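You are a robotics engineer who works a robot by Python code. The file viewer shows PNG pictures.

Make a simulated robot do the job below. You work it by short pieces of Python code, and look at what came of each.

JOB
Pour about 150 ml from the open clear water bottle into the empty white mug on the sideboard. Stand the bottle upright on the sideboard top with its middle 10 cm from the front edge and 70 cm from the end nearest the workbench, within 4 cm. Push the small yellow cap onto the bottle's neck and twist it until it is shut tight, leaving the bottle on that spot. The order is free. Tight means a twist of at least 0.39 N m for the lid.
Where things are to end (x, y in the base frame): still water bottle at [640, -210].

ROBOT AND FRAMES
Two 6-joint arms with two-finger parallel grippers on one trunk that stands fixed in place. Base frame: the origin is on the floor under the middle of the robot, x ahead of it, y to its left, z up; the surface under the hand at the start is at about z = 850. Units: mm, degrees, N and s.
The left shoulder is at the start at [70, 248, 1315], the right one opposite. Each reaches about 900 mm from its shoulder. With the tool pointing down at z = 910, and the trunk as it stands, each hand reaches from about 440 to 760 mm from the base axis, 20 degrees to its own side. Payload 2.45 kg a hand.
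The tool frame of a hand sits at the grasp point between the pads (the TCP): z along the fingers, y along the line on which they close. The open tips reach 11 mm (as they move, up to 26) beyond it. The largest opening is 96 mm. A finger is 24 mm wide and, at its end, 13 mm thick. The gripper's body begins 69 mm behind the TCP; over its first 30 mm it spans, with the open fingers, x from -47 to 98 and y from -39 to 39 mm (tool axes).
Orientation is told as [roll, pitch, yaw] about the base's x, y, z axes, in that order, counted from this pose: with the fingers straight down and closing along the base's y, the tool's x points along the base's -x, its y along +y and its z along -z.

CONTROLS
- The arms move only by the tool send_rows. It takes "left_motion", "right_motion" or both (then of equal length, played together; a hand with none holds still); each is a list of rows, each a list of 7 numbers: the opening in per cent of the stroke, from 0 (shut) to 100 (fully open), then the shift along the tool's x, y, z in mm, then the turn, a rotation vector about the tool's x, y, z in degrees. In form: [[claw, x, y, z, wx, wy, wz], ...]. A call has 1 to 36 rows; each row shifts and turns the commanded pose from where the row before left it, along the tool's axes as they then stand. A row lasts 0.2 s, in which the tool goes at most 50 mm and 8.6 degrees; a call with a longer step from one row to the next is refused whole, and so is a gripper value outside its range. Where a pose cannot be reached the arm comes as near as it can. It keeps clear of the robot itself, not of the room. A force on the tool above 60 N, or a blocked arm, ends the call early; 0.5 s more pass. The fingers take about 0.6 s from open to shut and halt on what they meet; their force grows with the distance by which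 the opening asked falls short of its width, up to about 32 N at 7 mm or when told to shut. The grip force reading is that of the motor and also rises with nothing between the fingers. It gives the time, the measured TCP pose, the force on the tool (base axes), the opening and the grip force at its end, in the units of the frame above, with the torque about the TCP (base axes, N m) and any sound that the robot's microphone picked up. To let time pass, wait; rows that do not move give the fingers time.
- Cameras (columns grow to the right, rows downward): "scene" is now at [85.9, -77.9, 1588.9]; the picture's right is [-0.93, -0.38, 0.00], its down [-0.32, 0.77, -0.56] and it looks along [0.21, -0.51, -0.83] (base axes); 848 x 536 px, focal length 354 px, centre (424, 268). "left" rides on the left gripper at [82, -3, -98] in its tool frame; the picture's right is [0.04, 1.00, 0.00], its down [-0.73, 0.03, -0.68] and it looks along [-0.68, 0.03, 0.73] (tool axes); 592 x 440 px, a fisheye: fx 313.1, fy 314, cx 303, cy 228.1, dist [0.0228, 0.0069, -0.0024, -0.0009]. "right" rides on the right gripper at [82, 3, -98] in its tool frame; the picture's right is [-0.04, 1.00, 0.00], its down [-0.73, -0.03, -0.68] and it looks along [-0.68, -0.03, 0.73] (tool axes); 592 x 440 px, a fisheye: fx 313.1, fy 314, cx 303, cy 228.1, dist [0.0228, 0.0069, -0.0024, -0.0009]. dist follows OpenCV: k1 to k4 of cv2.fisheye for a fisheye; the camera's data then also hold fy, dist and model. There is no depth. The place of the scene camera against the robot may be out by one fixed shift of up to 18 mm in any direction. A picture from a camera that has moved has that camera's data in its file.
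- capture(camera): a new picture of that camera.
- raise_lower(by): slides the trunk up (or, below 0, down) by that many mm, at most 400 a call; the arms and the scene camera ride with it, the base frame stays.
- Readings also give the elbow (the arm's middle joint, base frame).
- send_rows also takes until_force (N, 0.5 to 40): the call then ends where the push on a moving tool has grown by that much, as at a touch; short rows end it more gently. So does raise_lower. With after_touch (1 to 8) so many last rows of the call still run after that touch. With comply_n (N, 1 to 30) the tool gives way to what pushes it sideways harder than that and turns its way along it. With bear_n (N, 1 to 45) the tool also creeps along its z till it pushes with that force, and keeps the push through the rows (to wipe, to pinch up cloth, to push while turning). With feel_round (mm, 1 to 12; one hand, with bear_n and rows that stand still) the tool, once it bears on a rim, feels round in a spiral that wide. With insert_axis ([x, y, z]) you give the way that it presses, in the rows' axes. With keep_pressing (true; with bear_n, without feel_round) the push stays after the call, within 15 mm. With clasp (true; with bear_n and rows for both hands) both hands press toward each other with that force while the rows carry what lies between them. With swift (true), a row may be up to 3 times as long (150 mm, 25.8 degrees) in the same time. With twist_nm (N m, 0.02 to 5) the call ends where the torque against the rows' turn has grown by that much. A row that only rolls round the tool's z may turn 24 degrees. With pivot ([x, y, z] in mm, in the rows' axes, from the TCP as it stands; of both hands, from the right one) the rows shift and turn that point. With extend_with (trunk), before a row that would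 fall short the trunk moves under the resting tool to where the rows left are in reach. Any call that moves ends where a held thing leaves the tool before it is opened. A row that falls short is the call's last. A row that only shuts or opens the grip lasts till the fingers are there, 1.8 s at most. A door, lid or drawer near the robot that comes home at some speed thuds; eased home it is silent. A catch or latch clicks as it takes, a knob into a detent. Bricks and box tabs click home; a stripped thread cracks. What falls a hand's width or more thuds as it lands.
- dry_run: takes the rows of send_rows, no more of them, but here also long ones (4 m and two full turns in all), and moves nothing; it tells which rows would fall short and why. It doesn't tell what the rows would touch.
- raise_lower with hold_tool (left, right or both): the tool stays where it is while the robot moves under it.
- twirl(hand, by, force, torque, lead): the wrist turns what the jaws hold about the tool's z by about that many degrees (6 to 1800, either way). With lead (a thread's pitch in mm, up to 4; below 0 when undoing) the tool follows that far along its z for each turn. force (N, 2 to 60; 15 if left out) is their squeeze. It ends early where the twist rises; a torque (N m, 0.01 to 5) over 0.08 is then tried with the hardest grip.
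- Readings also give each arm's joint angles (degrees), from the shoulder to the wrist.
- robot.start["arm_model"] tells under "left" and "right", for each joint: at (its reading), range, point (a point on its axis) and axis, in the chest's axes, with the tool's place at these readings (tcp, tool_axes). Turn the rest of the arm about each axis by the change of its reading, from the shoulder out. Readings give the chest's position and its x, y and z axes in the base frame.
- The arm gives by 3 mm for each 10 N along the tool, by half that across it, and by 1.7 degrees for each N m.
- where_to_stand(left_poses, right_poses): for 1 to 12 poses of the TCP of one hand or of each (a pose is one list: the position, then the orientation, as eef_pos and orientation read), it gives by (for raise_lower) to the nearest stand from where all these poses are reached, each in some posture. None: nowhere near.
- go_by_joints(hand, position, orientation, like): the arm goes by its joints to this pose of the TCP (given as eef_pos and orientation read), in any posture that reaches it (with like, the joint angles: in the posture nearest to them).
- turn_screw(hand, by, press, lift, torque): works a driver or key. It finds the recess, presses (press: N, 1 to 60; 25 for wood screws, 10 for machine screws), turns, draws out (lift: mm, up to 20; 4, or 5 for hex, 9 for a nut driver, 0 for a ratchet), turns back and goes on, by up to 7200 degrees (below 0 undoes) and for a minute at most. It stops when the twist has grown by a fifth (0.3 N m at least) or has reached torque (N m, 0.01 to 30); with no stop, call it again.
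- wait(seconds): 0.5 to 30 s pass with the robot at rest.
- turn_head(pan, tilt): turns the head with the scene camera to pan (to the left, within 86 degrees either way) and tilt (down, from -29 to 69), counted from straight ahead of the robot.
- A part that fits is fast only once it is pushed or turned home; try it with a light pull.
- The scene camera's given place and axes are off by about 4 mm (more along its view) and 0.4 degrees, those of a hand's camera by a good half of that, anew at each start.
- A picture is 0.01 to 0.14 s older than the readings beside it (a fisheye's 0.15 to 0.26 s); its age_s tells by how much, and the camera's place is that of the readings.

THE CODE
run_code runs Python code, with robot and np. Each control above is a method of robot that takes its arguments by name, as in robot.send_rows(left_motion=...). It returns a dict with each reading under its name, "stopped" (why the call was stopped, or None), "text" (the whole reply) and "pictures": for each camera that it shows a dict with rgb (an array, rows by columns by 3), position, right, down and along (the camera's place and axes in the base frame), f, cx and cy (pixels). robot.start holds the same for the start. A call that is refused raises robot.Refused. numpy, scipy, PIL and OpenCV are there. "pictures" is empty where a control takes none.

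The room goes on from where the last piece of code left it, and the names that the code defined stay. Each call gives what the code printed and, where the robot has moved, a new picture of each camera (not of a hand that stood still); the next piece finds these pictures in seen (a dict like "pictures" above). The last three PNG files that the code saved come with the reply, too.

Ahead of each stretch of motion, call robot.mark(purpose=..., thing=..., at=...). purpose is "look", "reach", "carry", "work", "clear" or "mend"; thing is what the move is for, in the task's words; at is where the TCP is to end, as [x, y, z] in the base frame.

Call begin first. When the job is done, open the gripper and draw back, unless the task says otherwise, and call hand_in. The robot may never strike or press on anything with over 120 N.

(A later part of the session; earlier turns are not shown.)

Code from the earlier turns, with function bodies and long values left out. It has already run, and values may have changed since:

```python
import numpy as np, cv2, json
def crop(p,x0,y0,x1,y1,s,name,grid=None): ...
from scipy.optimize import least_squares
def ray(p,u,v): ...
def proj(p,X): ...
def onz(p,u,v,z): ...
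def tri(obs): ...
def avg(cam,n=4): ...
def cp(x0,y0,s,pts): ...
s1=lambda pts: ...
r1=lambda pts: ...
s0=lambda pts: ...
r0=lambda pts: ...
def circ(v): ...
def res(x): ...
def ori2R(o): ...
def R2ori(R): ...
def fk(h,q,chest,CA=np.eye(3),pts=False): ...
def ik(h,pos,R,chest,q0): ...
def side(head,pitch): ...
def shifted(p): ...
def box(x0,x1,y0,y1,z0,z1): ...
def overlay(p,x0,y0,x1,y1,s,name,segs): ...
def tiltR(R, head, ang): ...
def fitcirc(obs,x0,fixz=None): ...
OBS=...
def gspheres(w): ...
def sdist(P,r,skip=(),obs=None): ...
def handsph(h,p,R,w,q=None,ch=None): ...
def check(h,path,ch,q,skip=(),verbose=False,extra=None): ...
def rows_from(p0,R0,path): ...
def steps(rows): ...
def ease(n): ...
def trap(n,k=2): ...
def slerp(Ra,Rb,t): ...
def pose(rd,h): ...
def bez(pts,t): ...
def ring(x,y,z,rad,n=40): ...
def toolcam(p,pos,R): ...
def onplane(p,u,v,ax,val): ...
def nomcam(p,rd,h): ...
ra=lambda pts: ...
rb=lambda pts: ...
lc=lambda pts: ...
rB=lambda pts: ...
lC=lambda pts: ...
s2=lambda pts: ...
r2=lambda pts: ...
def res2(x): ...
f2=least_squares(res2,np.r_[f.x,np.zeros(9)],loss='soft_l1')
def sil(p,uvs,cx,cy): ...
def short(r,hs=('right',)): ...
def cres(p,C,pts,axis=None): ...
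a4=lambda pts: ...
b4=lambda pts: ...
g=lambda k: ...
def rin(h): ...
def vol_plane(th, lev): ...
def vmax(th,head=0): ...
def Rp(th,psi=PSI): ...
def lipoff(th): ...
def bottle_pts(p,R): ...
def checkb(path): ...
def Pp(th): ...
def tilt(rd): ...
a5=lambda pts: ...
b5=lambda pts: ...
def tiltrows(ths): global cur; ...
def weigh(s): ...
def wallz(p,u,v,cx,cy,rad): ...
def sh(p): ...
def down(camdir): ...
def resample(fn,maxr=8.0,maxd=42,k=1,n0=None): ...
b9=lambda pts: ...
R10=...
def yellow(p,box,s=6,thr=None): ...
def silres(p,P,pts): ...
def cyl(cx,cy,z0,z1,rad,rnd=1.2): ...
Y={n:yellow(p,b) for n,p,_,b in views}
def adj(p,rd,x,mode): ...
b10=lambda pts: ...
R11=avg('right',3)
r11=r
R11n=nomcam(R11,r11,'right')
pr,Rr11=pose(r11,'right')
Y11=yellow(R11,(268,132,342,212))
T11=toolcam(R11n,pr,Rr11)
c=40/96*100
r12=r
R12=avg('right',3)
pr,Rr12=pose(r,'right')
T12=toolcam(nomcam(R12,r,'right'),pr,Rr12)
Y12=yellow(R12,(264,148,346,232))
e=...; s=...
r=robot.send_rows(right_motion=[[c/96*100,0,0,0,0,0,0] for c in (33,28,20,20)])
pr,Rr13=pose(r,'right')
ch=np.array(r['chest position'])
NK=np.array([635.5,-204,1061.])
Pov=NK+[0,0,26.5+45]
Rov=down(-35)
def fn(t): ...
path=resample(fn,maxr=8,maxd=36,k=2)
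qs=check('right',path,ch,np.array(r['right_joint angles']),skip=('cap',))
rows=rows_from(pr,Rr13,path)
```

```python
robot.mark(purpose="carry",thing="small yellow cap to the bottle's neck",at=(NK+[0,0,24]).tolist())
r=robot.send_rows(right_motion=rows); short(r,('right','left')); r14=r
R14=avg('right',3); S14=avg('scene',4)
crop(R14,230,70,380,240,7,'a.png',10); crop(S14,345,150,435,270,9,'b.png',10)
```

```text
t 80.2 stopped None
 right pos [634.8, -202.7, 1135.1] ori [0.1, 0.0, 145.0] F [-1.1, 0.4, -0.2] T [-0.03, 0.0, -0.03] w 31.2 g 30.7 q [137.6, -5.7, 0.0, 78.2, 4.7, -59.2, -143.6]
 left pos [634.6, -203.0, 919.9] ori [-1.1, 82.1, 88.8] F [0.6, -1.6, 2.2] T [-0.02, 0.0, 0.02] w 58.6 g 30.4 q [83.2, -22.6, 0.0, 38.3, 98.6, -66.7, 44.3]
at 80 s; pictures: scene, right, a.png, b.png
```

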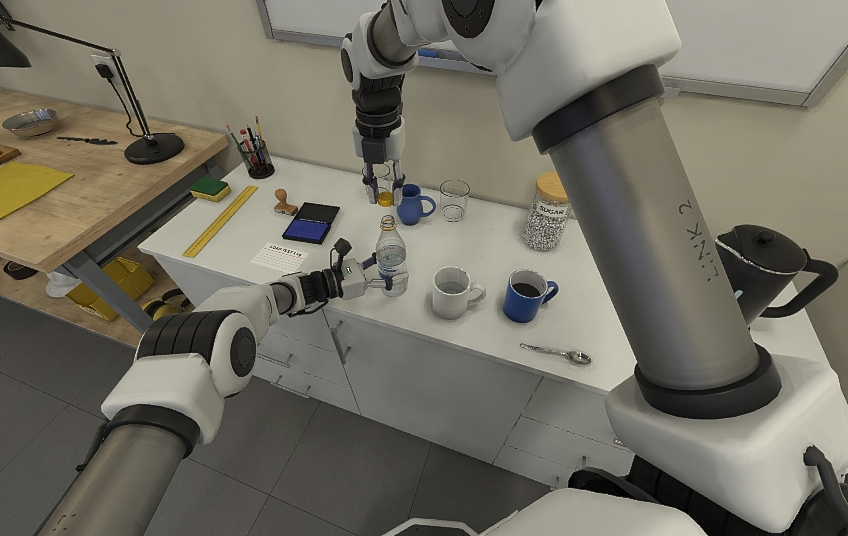

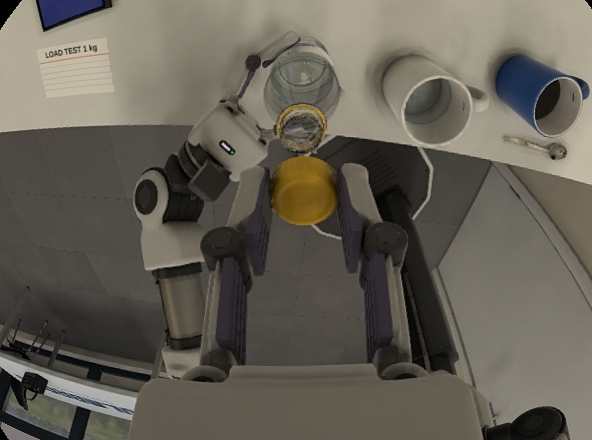

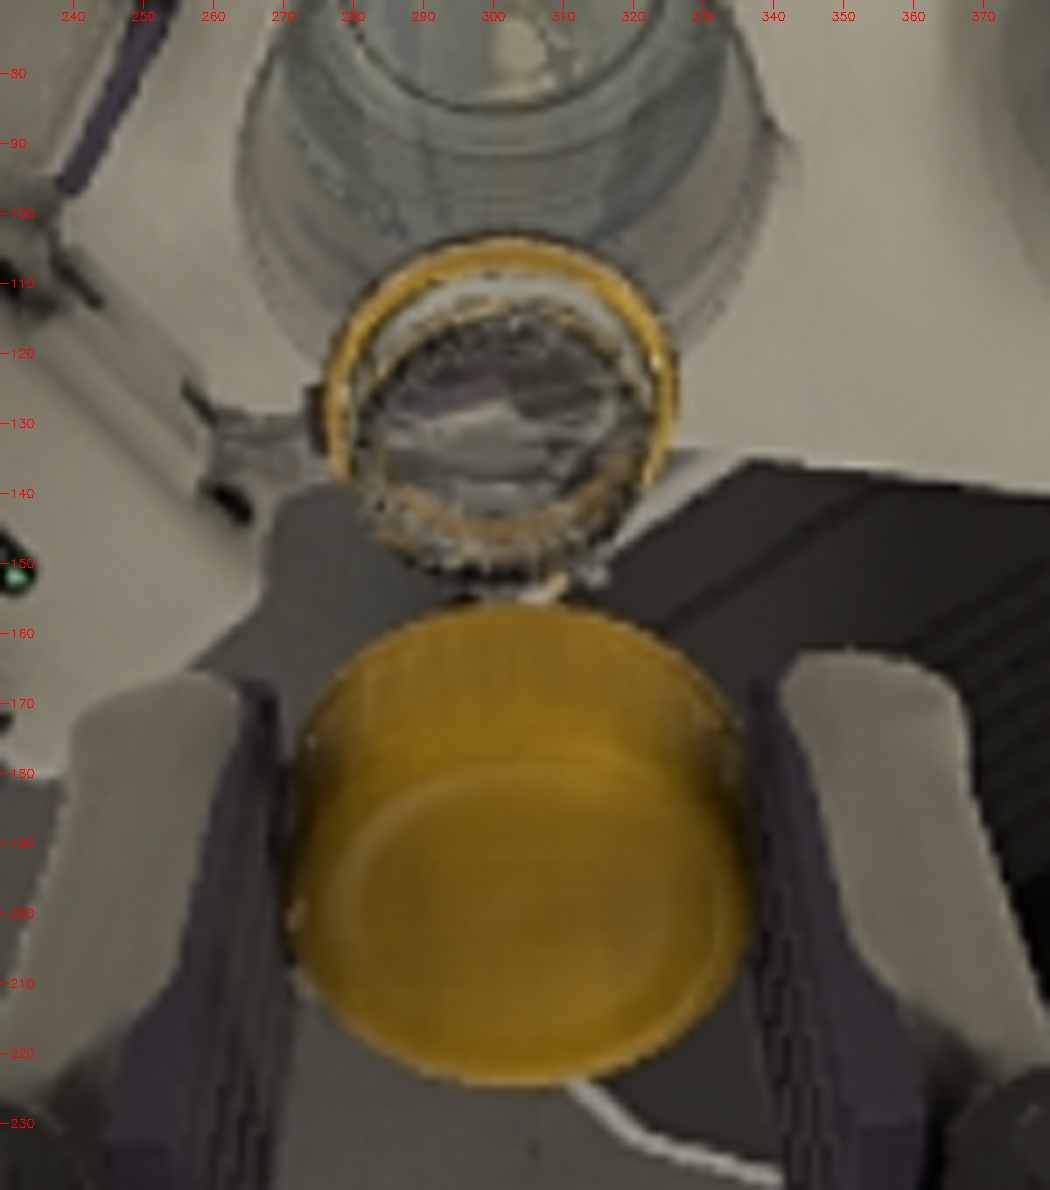

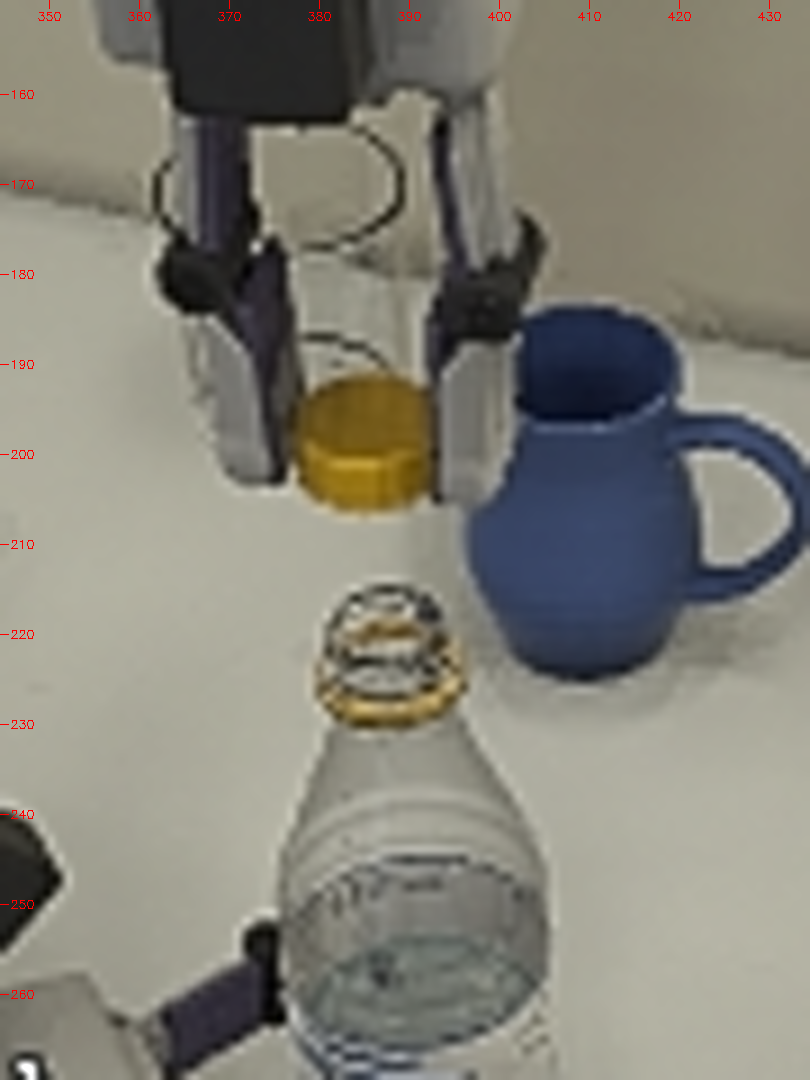

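```python
pr,Rr14=pose(r14,'right'); R14n=nomcam(R14,r14,'right')
a14=lambda pts:np.array(cp(230,70,7,pts)); b14=lambda pts:np.array(cp(345,150,9,pts))
capH=a14([(520,602),(420,622),(340,680),(300,745),(286,900),(320,1000),(400,1063),(520,1087),(640,1052),(720,985),(755,890),(735,735),(690,670),(620,620)])
capS=b14([(364,376),(320,390),(298,425),(298,480),(325,503),(365,511),(408,502),(430,478),(430,420),(408,387)])
ringH=a14([(505,237),(420,257),(355,315),(325,410),(338,475),(590,258),(650,312),(678,390),(662,470)])
ringS=b14([(315,682),(335,714),(388,729),(445,715),(468,678)])
topH=a14([(500,583),(430,568),(378,525),(356,455),(575,562),(625,515),(648,445)])
topS=b14([(386,585),(345,597),(325,630),(430,595),(449,628)])
def e(x,capr=14.7):
    cx,cy,cz,ch_,sx,sy,sz,nx,ny,zt,zr,rr,rt=x
    Sx=dict(S14); Sx['position']=S14['position']+[sx,sy,sz]
    C=cyl(cx,cy,cz,cz+ch_,capr); Rg_=cyl(nx,ny,zr-1.7,zr+1.7,rr,0.5); T=np.array(ring(nx,ny,zt,rt,90))
    return np.r_[silres(R14n,C,capH)/0.5,silres(Sx,C,capS)/0.3,silres(R14n,Rg_,ringH)/0.5,silres(Sx,Rg_,ringS)/0.3,silres(R14n,T,topH)/0.7,silres(Sx,T,topS)/0.4,(x[4:7]-f2.x[:3])/8]
s=least_squares(e,[635,-203,1111,13,*f2.x[:3],635,-203,1063,1050,16,13]); x=s.x; print(x.round(1),np.std(s.fun).round(2))
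print('cap in tool',(Rr14.T@(x[:3]-pr)).round(1),'neck-cap base',(np.array([x[7],x[8],x[9]])-x[:3]).round(1),'tool',(Rr14.T@(np.array([x[7],x[8],x[9]])-x[:3])).round(1))
print(np.sqrt(np.diag(np.linalg.inv(s.jac.T@s.jac))).round(1)); FIT14=x
```

```text
[ 633.8 -201.9 1112.7   13.3  -11.5   -3.4    9.5  636.1 -202.3 1067.7
 1055.2   15.4   11.9] 1.41
cap in tool [-1.3 -0.1 22.4] neck-cap base [  2.4  -0.4 -45. ] tool [ 2.2 -1.1 45. ]
[0.5 0.4 1.  0.5 4.8 1.6 3.4 0.5 0.4 1.3 1.3 0.2 0.2]
at 80 s; pictures: none, as the robot has not moved
```

```python
Pn=pr+[2.4,-0.4,-38]
path=[(bez([pr,np.r_[Pn[:2],pr[2]-15],Pn],t),slerp(Rr14,Rov,t),20) for t in ease(6)]
r=robot.send_rows(right_motion=rows_from(pr,Rr14,path)); short(r,('right','left')); r15=r
R15=avg('right',3); S15=avg('scene',4)
crop(R15,245,105,365,240,8,'a.png',10); crop(S15,360,190,415,245,16,'b.png',5)
```

```text
t 81.7 stopped None
 right pos [636.6, -204.2, 1095.3] ori [0.1, 0.0, 144.9] F [-0.3, -0.7, -0.4] T [-0.01, 0.01, 0.01] w 31.2 g 30.8 q [134.4, -5.7, 0.0, 79.5, 4.7, -54.6, -143.5]
 left pos [635.4, -202.5, 920.0] ori [-0.6, 81.9, 89.4] F [-0.7, -0.6, 0.8] T [0.01, -0.02, 0.03] w 58.6 g 30.6 q [83.3, -22.6, 0.0, 38.3, 98.5, -66.7, 44.4]
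at 82 s; pictures: scene, right, a.png, b.png
```

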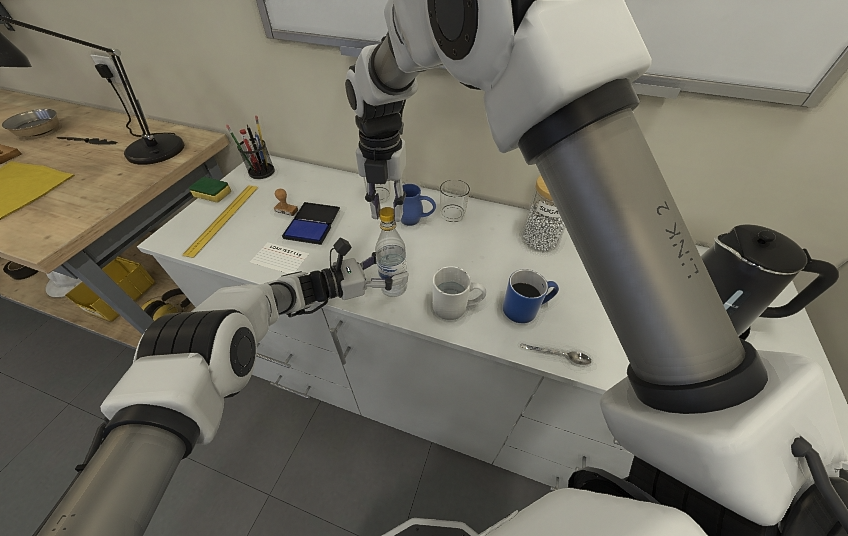

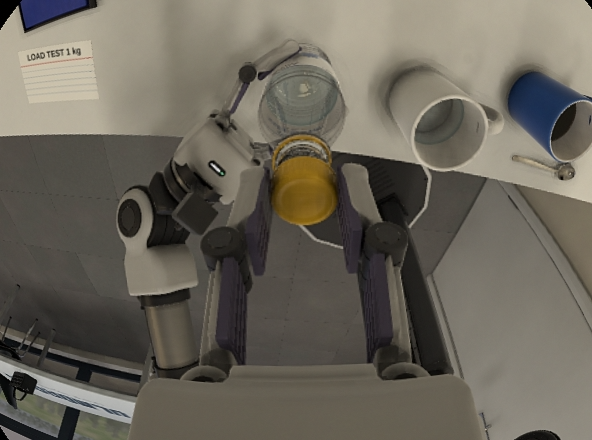

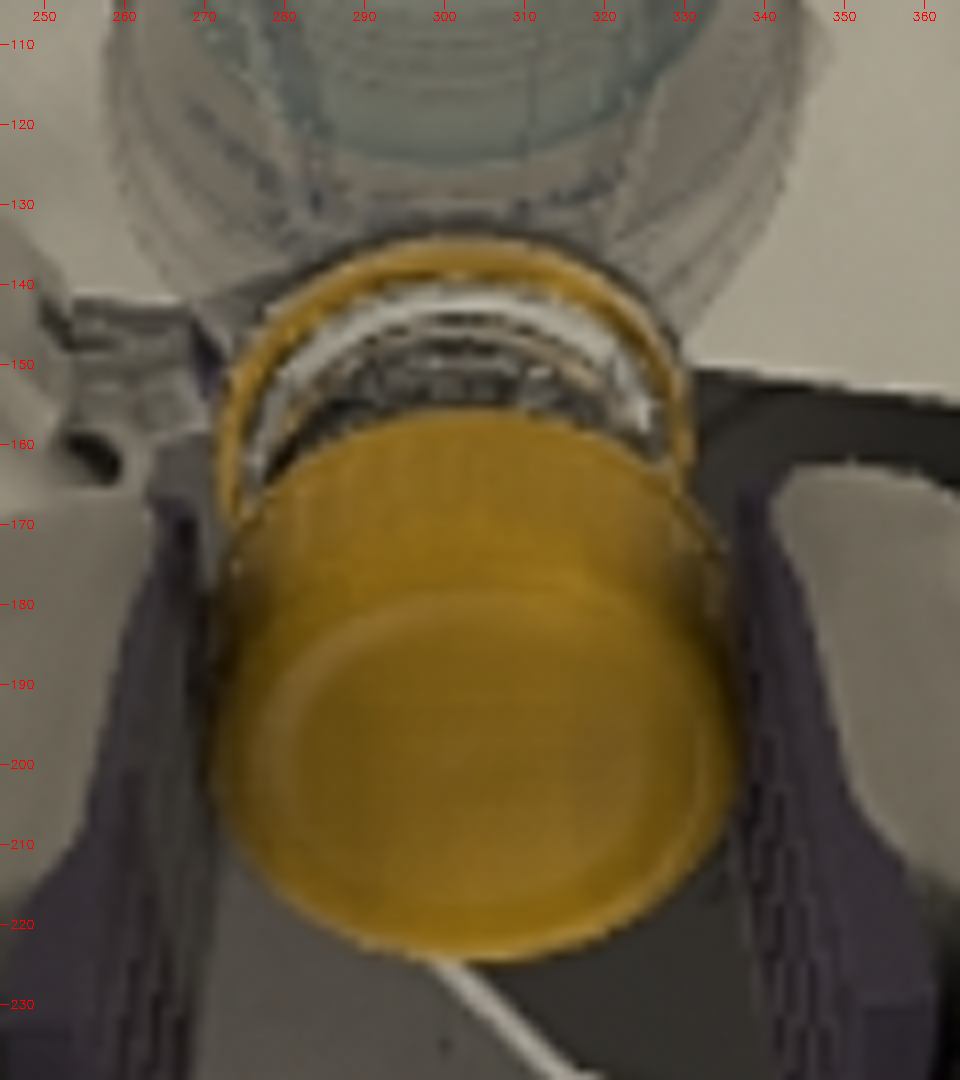

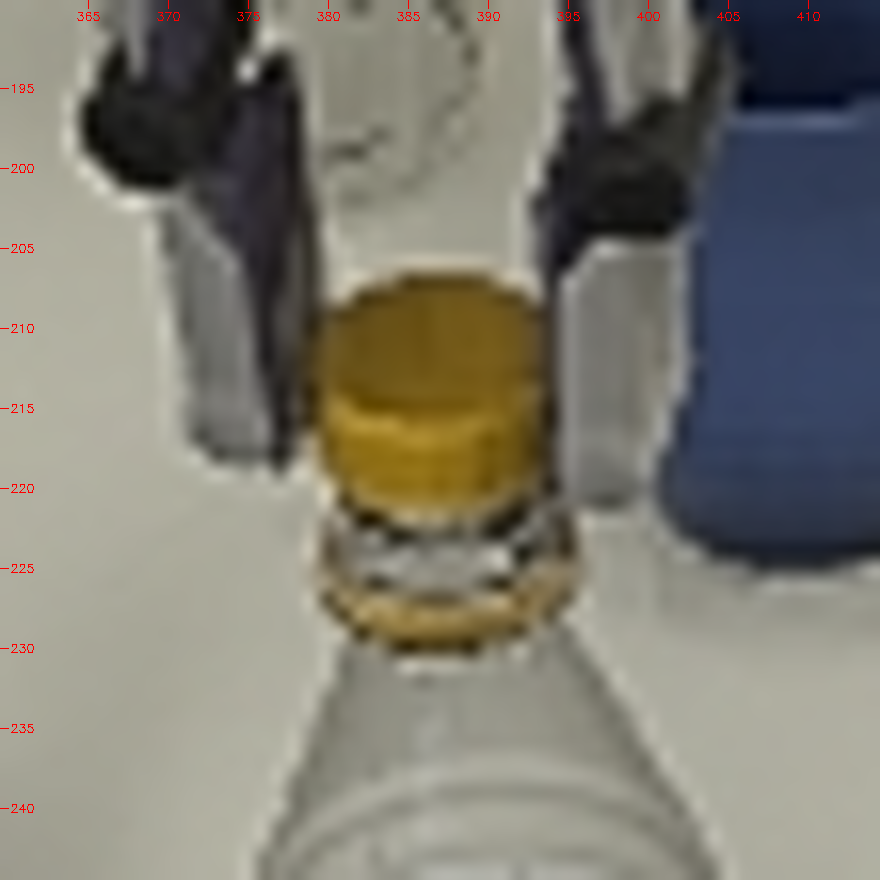

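```python
pr,Rr15=pose(r15,'right'); R15n=nomcam(R15,r15,'right')
a15=lambda pts:np.array(cp(245,105,8,pts)); b15=lambda pts:np.array(cp(360,190,16,pts))
ringH2=a15([(452,234),(350,257),(270,315),(222,400),(218,470),(560,257),(635,310),(685,385),(694,450)])
capS2=b15([(440,271),(365,292),(316,350),(320,440),(350,495),(435,524),(510,500),(545,440),(542,335),(505,290)])
ringS2=b15([(317,580),(345,625),(440,657),(540,628),(583,570)])
def e(x):
    cx,cy,cz,ch_,sx,sy,sz,nx,ny,zr,rr=x
    Sx=dict(S15); Sx['position']=S15['position']+[sx,sy,sz]
    C=cyl(cx,cy,cz,cz+ch_,14.7); Rg_=cyl(nx,ny,zr-1.7,zr+1.7,rr,0.5)
    return np.r_[silres(R15n,C,capH)/0.5,silres(Sx,C,capS2)/0.3,silres(R15n,Rg_,ringH2)/0.5,silres(Sx,Rg_,ringS2)/0.3,(x[4:7]-f2.x[:3])/8,(rr-15.4)/0.3]
s=least_squares(e,[635,-203,1073,13,*f2.x[:3],635,-203,1055,15.4]); x=s.x; print(x.round(1),np.std(s.fun).round(2))
d=x[7:10]-x[:3]; print('ring-cap base',d.round(1),'tool',(Rr15.T@d).round(1))
# bottle axis: label circle vs ring
```

```text
[ 635.3 -203.5 1072.    14.   -15.7   -3.6   10.5  635.4 -202.5 1052.5
   15.5] 0.98
ring-cap base [  0.1   1.  -19.5] tool [-0.5 -0.9 19.5]
at 82 s; pictures: none, as the robot has not moved
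```

```python
c=20/96*100
d0=Rr15.T@np.array([0.1,0.9,0])
rows=[[c,d0[0],d0[1],2,0,0,0]]+[[c,0,0,1.8,0,0,0] for _ in range(10)]
robot.mark(purpose="work",thing="push the yellow cap onto the neck",at=[636.7,-203.3,1080])
r=robot.send_rows(right_motion=rows,until_force=7); short(r,('right','left')); print(r['text'][-420:]); r16=r
R16=avg('right',3); S16=avg('scene',4)
crop(R16,245,105,365,240,8,'a.png',10); crop(S16,360,190,415,245,16,'b.png',5)
```

```text
t 84.1 stopped stopped in row 10 (right hand): the force on the tool changed by as much as was asked; the commanded pose now lies on the row's line, as far along as the tool got
 right pos [638.5, -204.4, 1082.8] ori [-0.2, 0.0, 145.0] F [0.0, 0.0, 1.2] T [0.1, -0.07, 0.0] w 31.2 g 30.6 q [133.5, -5.6, 0.0, 80.1, 5.0, -53.0, -143.8]
 left pos [635.4, -202.7, 919.9] ori [-0.9, 82.1, 89.0] F [-0.7, -0.1, 0.6] T [-0.05, -0.01, -0.01] w 58.6 g 30.6 q [83.3, -22.6, 0.0, 38.3, 98.6, -66.7, 44.4]
1457.0]
right joints allow a turn about the tool's z of: [310.0, -20.0]
trunk travel left (down, up): [-705.0, 135.0]
chest position: [5.9, -0.8, 1220.3]
chest axes: [[1.0, 0.0, -0.005], [0.0, 1.0, 0.001], [0.005, -0.001, 1.0]]
head pan, tilt: [-25.0, 47.9]
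stopped in row 10 (right hand): the force on the tool changed by as much as was asked; the commanded pose now lies on the row's line, as far along as the tool got
at 84 s; pictures: scene, right, a.png, b.png
```

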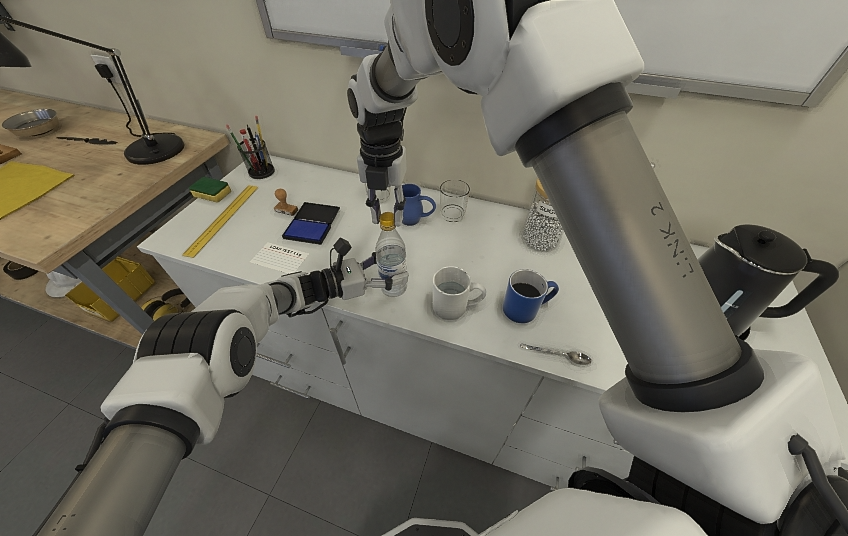

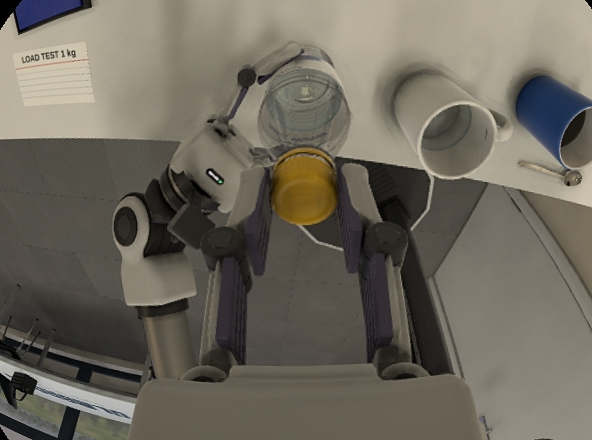

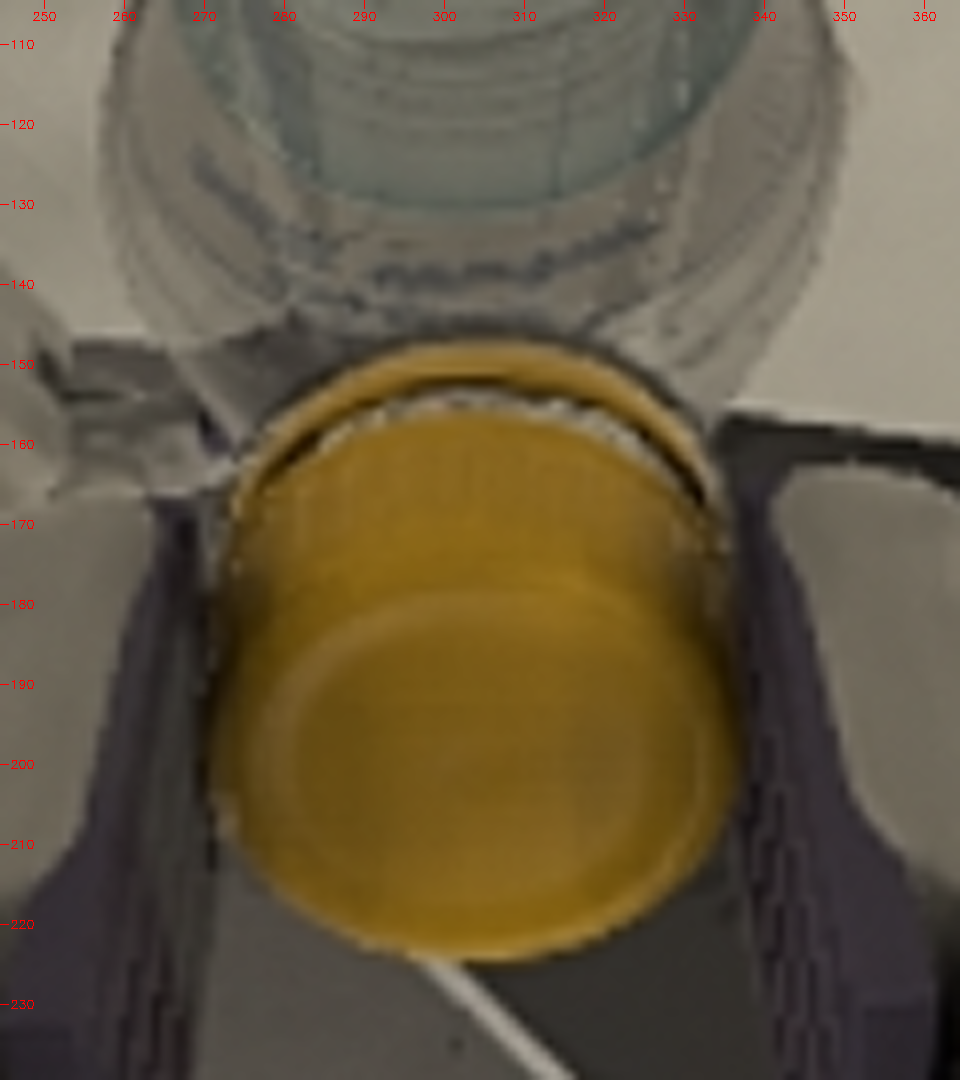

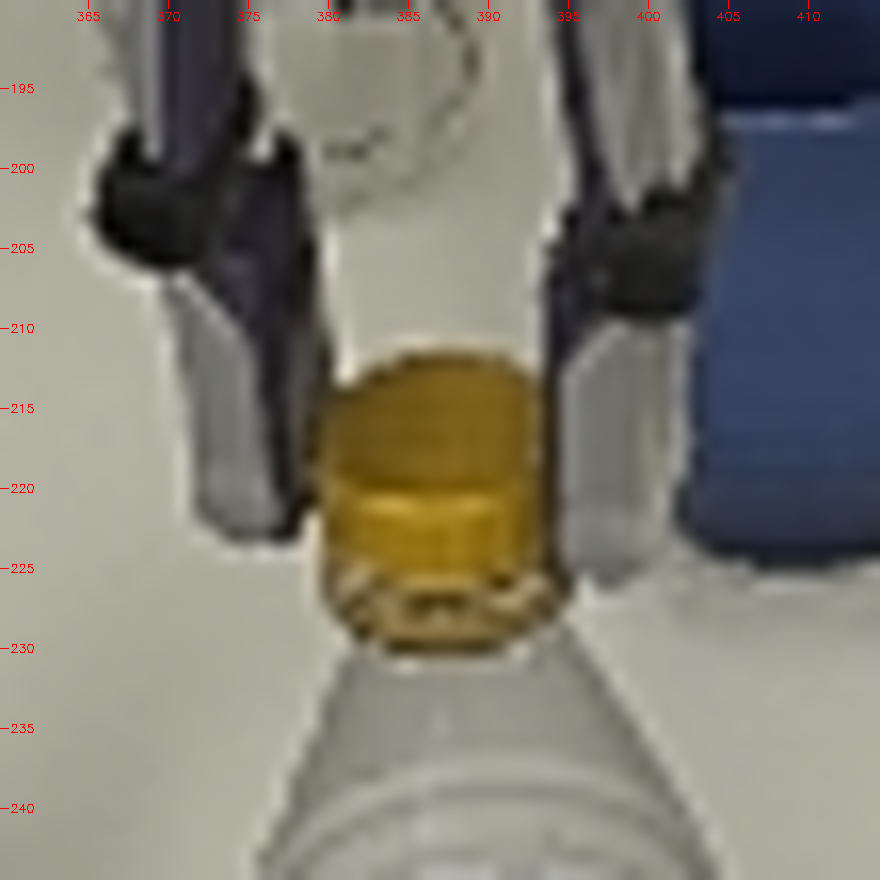

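```python
robot.mark(purpose="work",thing="twist the yellow cap tight",at=[637,-204,1077])
rows=[[c,0,0,0,0,0,a] for a in (0,4,8,12,12,12,12,12,12,12,12,12,12,12)]
r=robot.send_rows(right_motion=rows,bear_n=8,twist_nm=0.25); short(r,('right','left')); print(r['text'][-520:]); r17=r
R17=avg('right',2); S17=avg('scene',3)
crop(R17,245,105,365,240,8,'a.png',10); crop(S17,360,190,415,245,16,'b.png',5)
```

```text
t 87.4 stopped None
 right pos [637.3, -203.7, 1082.0] ori [-0.2, -0.4, 1.3] F [1.4, -0.7, 6.2] T [-0.05, -0.04, 0.02] w 31.2 g 30.6 q [133.3, -5.8, 0.0, 80.3, 4.7, -52.3, 0.2]
 left pos [635.0, -202.5, 919.9] ori [-1.7, 81.9, 88.2] F [0.3, 0.3, 1.8] T [-0.03, -0.02, -0.02] w 58.6 g 30.3 q [82.9, -22.5, 0.0, 37.6, 98.3, -66.7, 44.7]
, 1082.0]
right_orientation: [-0.2, -0.4, 1.3]
right_contact_force: [1.4, -0.7, 6.2]
right_ft_torque: [-0.05, -0.04, 0.02]
right_grip_width: 31.2
right_grasp_force: 30.6
right_joint angles: [133.3, -5.8, 0.0, 80.3, 4.7, -52.3, 0.2]
right_elbow: [364.7, -208.2, 1456.1]
right joints allow a turn about the tool's z of: [170.0, -170.0]
trunk travel left (down, up): [-705.0, 135.0]
chest position: [4.5, 0.4, 1220.1]
chest axes: [[1.0, 0.0, -0.004], [0.0, 1.0, 0.0006], [0.004, -0.0006, 1.0]]
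head pan, tilt: [-25.0, 47.9]
at 87 s; pictures: scene, right, a.png, b.png
```

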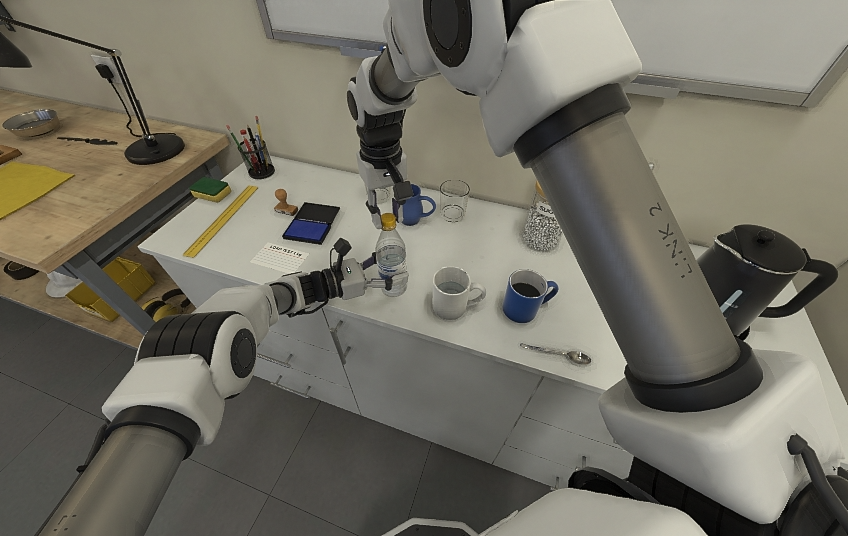

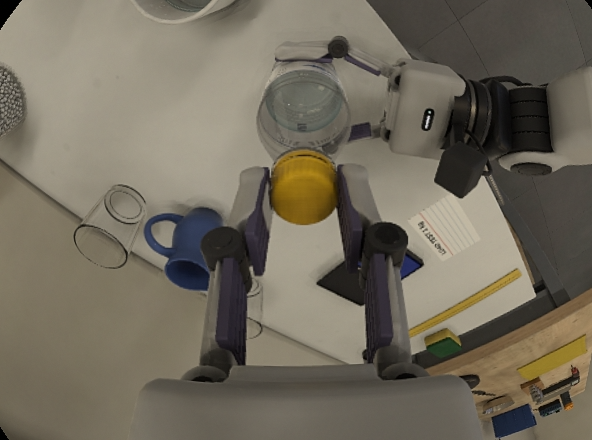

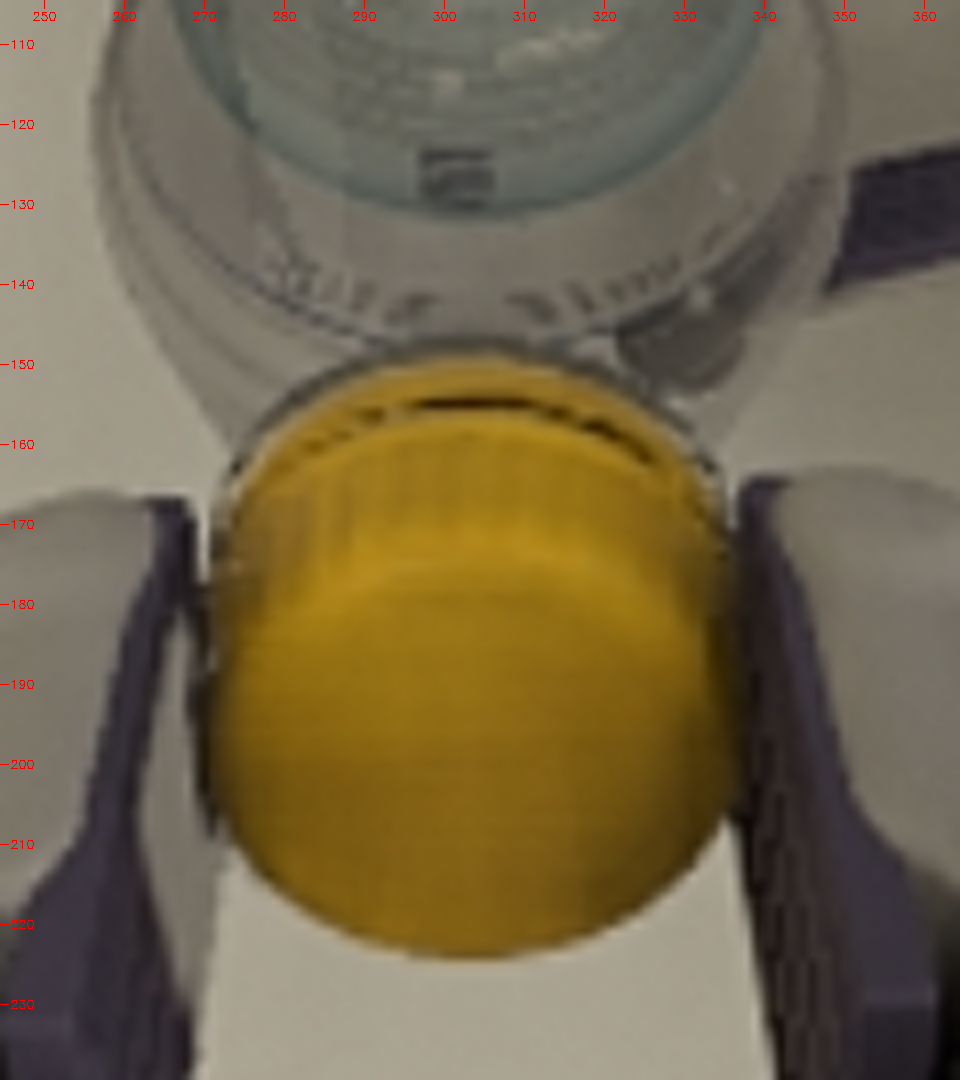

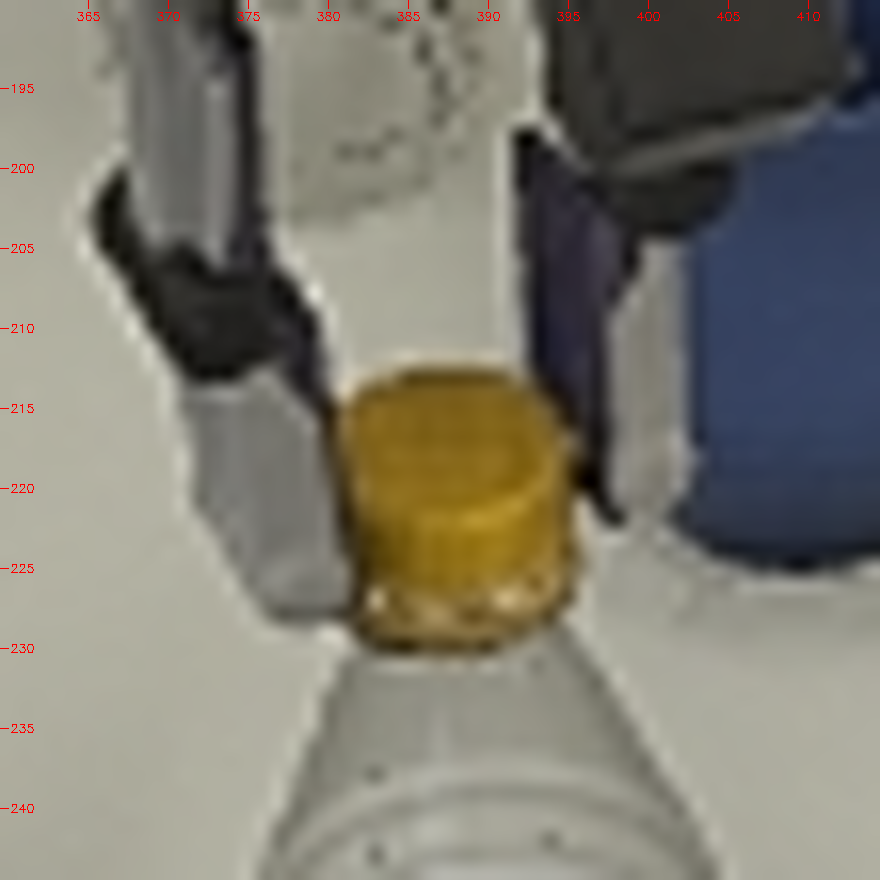

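```python
rows=[[c,0,0,0,0,0,a] for a in (6,11,12,12,12,12,12,12,12,12,12,12,11,9,6)]
r=robot.send_rows(right_motion=rows,bear_n=8,twist_nm=0.25); short(r,('right','left')); print(r['text'][-420:]); r18=r
R18=avg('right',2); S18=avg('scene',3)
crop(R18,245,105,365,240,8,'a.png',10); crop(S18,360,190,415,245,16,'b.png',5)
```

```text
t 90.2 stopped stopped in row 12 (right hand): the torque grew by the amount asked; the commanded pose is now the measured one
 right pos [637.0, -204.1, 1081.0] ori [0.1, 0.1, -111.4] F [2.2, 0.3, -0.4] T [0.05, -0.1, -0.54] w 31.2 g 30.5 q [133.0, -5.7, 0.0, 80.0, 4.7, -52.7, 112.7]
 left pos [637.9, -204.9, 920.0] ori [-2.1, 82.0, 88.1] F [-2.7, 1.1, 3.6] T [-0.03, -0.11, 0.51] w 58.2 g 29.3 q [82.9, -22.6, 0.0, 37.7, 98.6, -66.5, 44.5]
2.7, 112.7]
right_elbow: [367.1, -211.2, 1454.1]
right joints allow a turn about the tool's z of: [60.0, -280.0]
trunk travel left (down, up): [-705.0, 135.0]
chest position: [4.6, 0.3, 1220.1]
chest axes: [[1.0, 0.0001, -0.0041], [-0.0001, 1.0, 0.0007], [0.0041, -0.0007, 1.0]]
head pan, tilt: [-25.0, 47.9]
stopped in row 12 (right hand): the torque grew by the amount asked; the commanded pose is now the measured one
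at 90 s; pictures: scene, right, a.png, b.png
```

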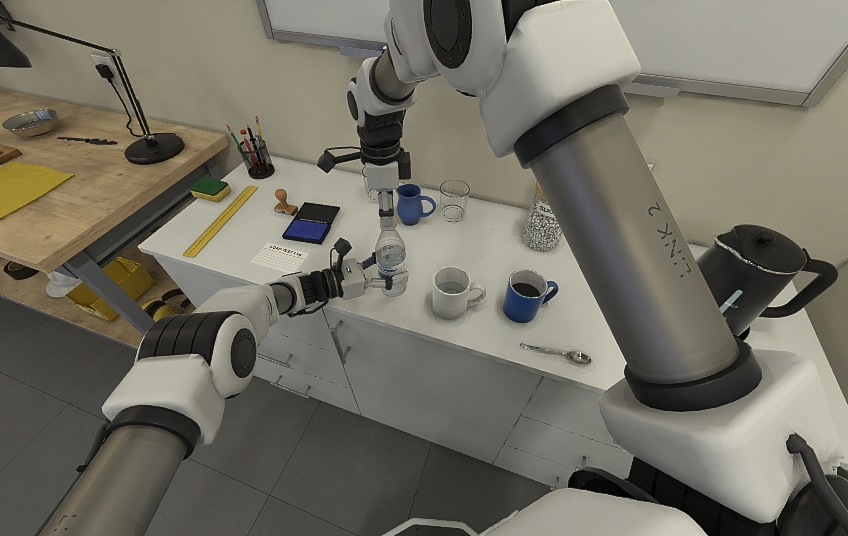

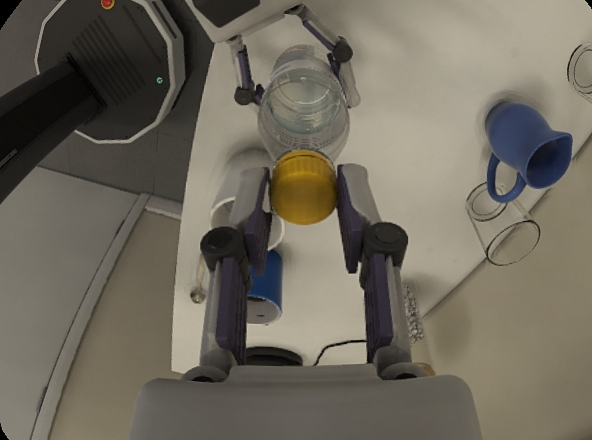

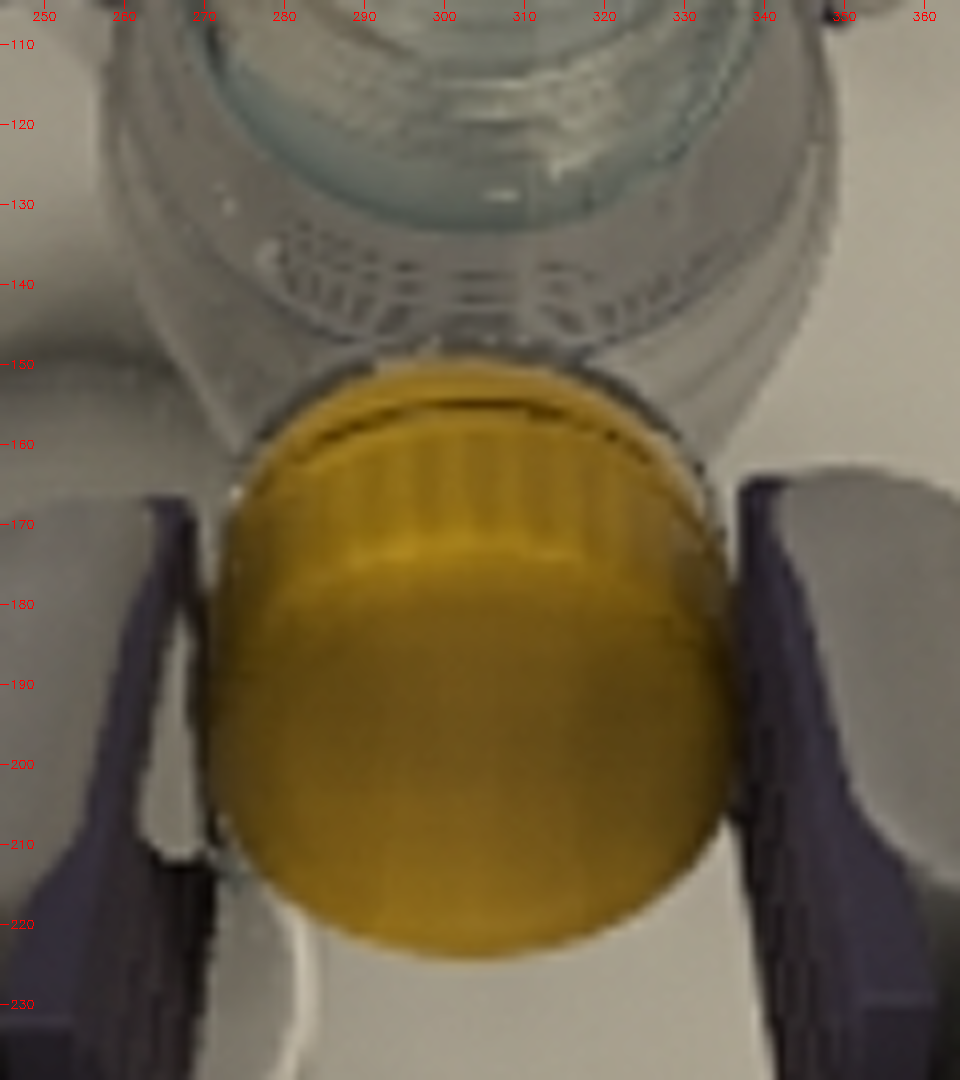

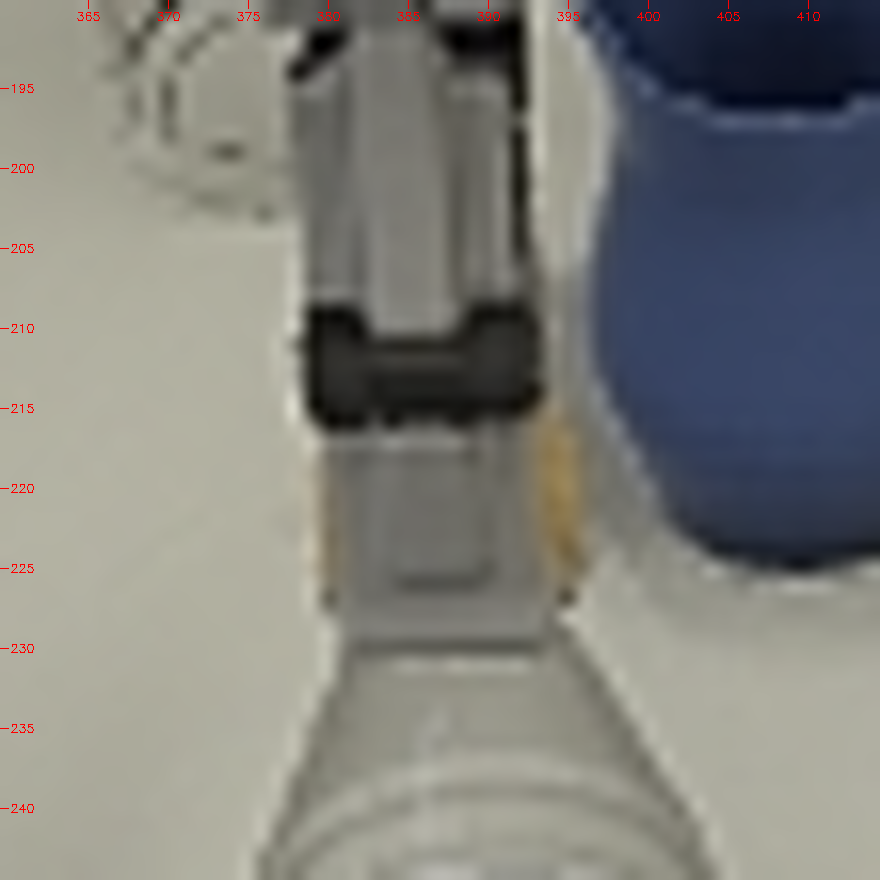

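```python
print([k for k in r18.keys()]); print([l for l in r18['text'].split('\n') if not l.startswith(('left','right'))])
for i in range(8):
    r=robot.send_rows(right_motion=[[c,0,0,0,0,0,1.0]]*(3 if i==0 else 2))
    tz=(r['right_ft_torque'][2]-r['left_ft_torque'][2])/2
    print(r['t'],r['right_orientation'],r['right_ft_torque'],r['left_ft_torque'],r['right_contact_force'],r['left_eef_pos'],round(tz,2),r['stopped'],[l for l in r['text'].split('\n') if 'sound' in l or 'hear' in l])
    if tz>0.5: break
```

```text
['stopped', 'text', 't', 'left_eef_pos', 'left_orientation', 'left_contact_force', 'left_ft_torque', 'left_grip_width', 'left_grasp_force', 'left_joint angles', 'left_elbow', 'right_eef_pos', 'right_orientation', 'right_contact_force', 'right_ft_torque', 'right_grip_width', 'right_grasp_force', 'right_joint angles', 'right_elbow', "right joints allow a turn about the tool's z of", 'trunk travel left (down, up)', 'chest position', 'chest axes', 'head pan, tilt', 'stopped in row 12 (right hand)', 'pictures']
['t: 90.2', 'trunk travel left (down, up): [-705.0, 135.0]', 'chest position: [4.6, 0.3, 1220.1]', 'chest axes: [[1.0, 0.0001, -0.0041], [-0.0001, 1.0, 0.0007], [0.0041, -0.0007, 1.0]]', 'head pan, tilt: [-25.0, 47.9]', 'stopped in row 12 (right hand): the torque grew by the amount asked; the commanded pose is now the measured one']
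91.0 [0.0, -0.1, -113.2] [0.01, -0.05, 0.15] [-0.03, -0.11, -0.15] [0.7, 0.1, -1.0] [637.4, -205.1, 920.0] 0.15 None []
91.9 [-0.3, -0.2, -115.0] [0.09, 0.06, 0.57] [-0.01, 0.05, -0.57] [-1.6, 1.9, -0.2] [636.5, -204.3, 920.9] 0.57 None []
at 92 s; pictures: scene, right
```

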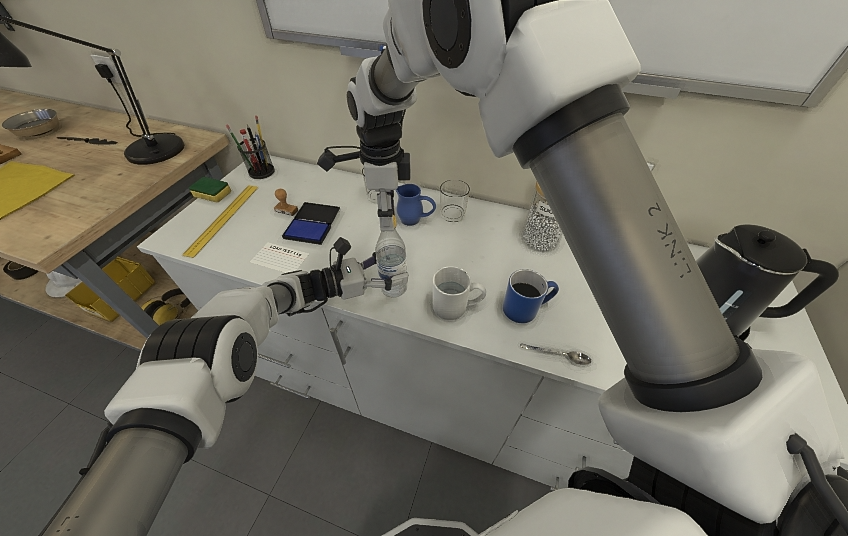

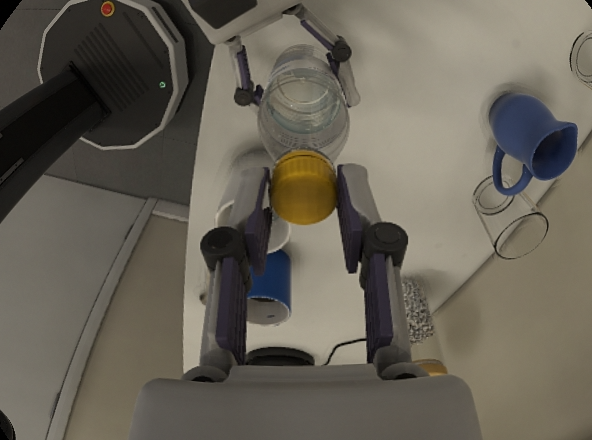

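```python
pr,Rr_=pose(r,'right'); pl,Rl_=pose(r,'left')
N=14
tr=np.r_[0,0,0,ease(8),np.ones(N-11)]; wr=[31,42,55]+list(np.linspace(60,90,N-3))
pathR=[(bez([pr,pr+[0,0,70],pr+[-25,-60,115]],t),Rr_,w_) for t,w_ in zip(tr,wr)]
tl=np.r_[np.zeros(6),ease(8)]; wl=[52,52,52,62,78,92]+[96]*8
pathL=[(bez([pl,pl-70*Rl_[:,2],pl-125*Rl_[:,2]+[0,0,30]],t),Rl_,w_) for t,w_ in zip(tl,wl)]
rowsR=rows_from(pr,Rr_,pathR); rowsL=rows_from(pl,Rl_,pathL)
d=robot.dry_run(left_motion=rowsL,right_motion=rowsR)['text']; print(d)
if 'every row' in d:
    robot.mark(purpose="clear",thing="capped water bottle",at=pathR[-1][0].round().tolist())
    r=robot.send_rows(left_motion=rowsL,right_motion=rowsR); short(r,('right','left')); r19=r
    S19=avg('scene',4); R19=nomcam(avg('right',2),r,'right'); L19=nomcam(avg('left',2),r,'left')
    crop(S19,350,190,570,335,6,'a.png',10); crop(R19,180,20,420,230,5,'b.png',20)
```

```text
every row is in reach
t 95.4 stopped None
 right pos [610.6, -262.8, 1195.7] ori [-0.1, -0.5, -115.7] F [0.4, -0.1, -0.1] T [0.05, -0.03, 0.04] w 90.3 g 0.0 q [145.1, 1.6, 0.0, 80.4, -1.9, -64.7, 115.6]
 left pos [638.5, -78.2, 968.4] ori [0.3, 82.1, 89.7] F [1.4, -0.1, -0.3] T [0.01, 0.01, 0.01] w 96.3 g 0.0 q [97.8, -13.0, 0.0, 63.3, 96.8, -77.9, 34.4]
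at 95 s; pictures: scene, right, left, a.png, b.png
```

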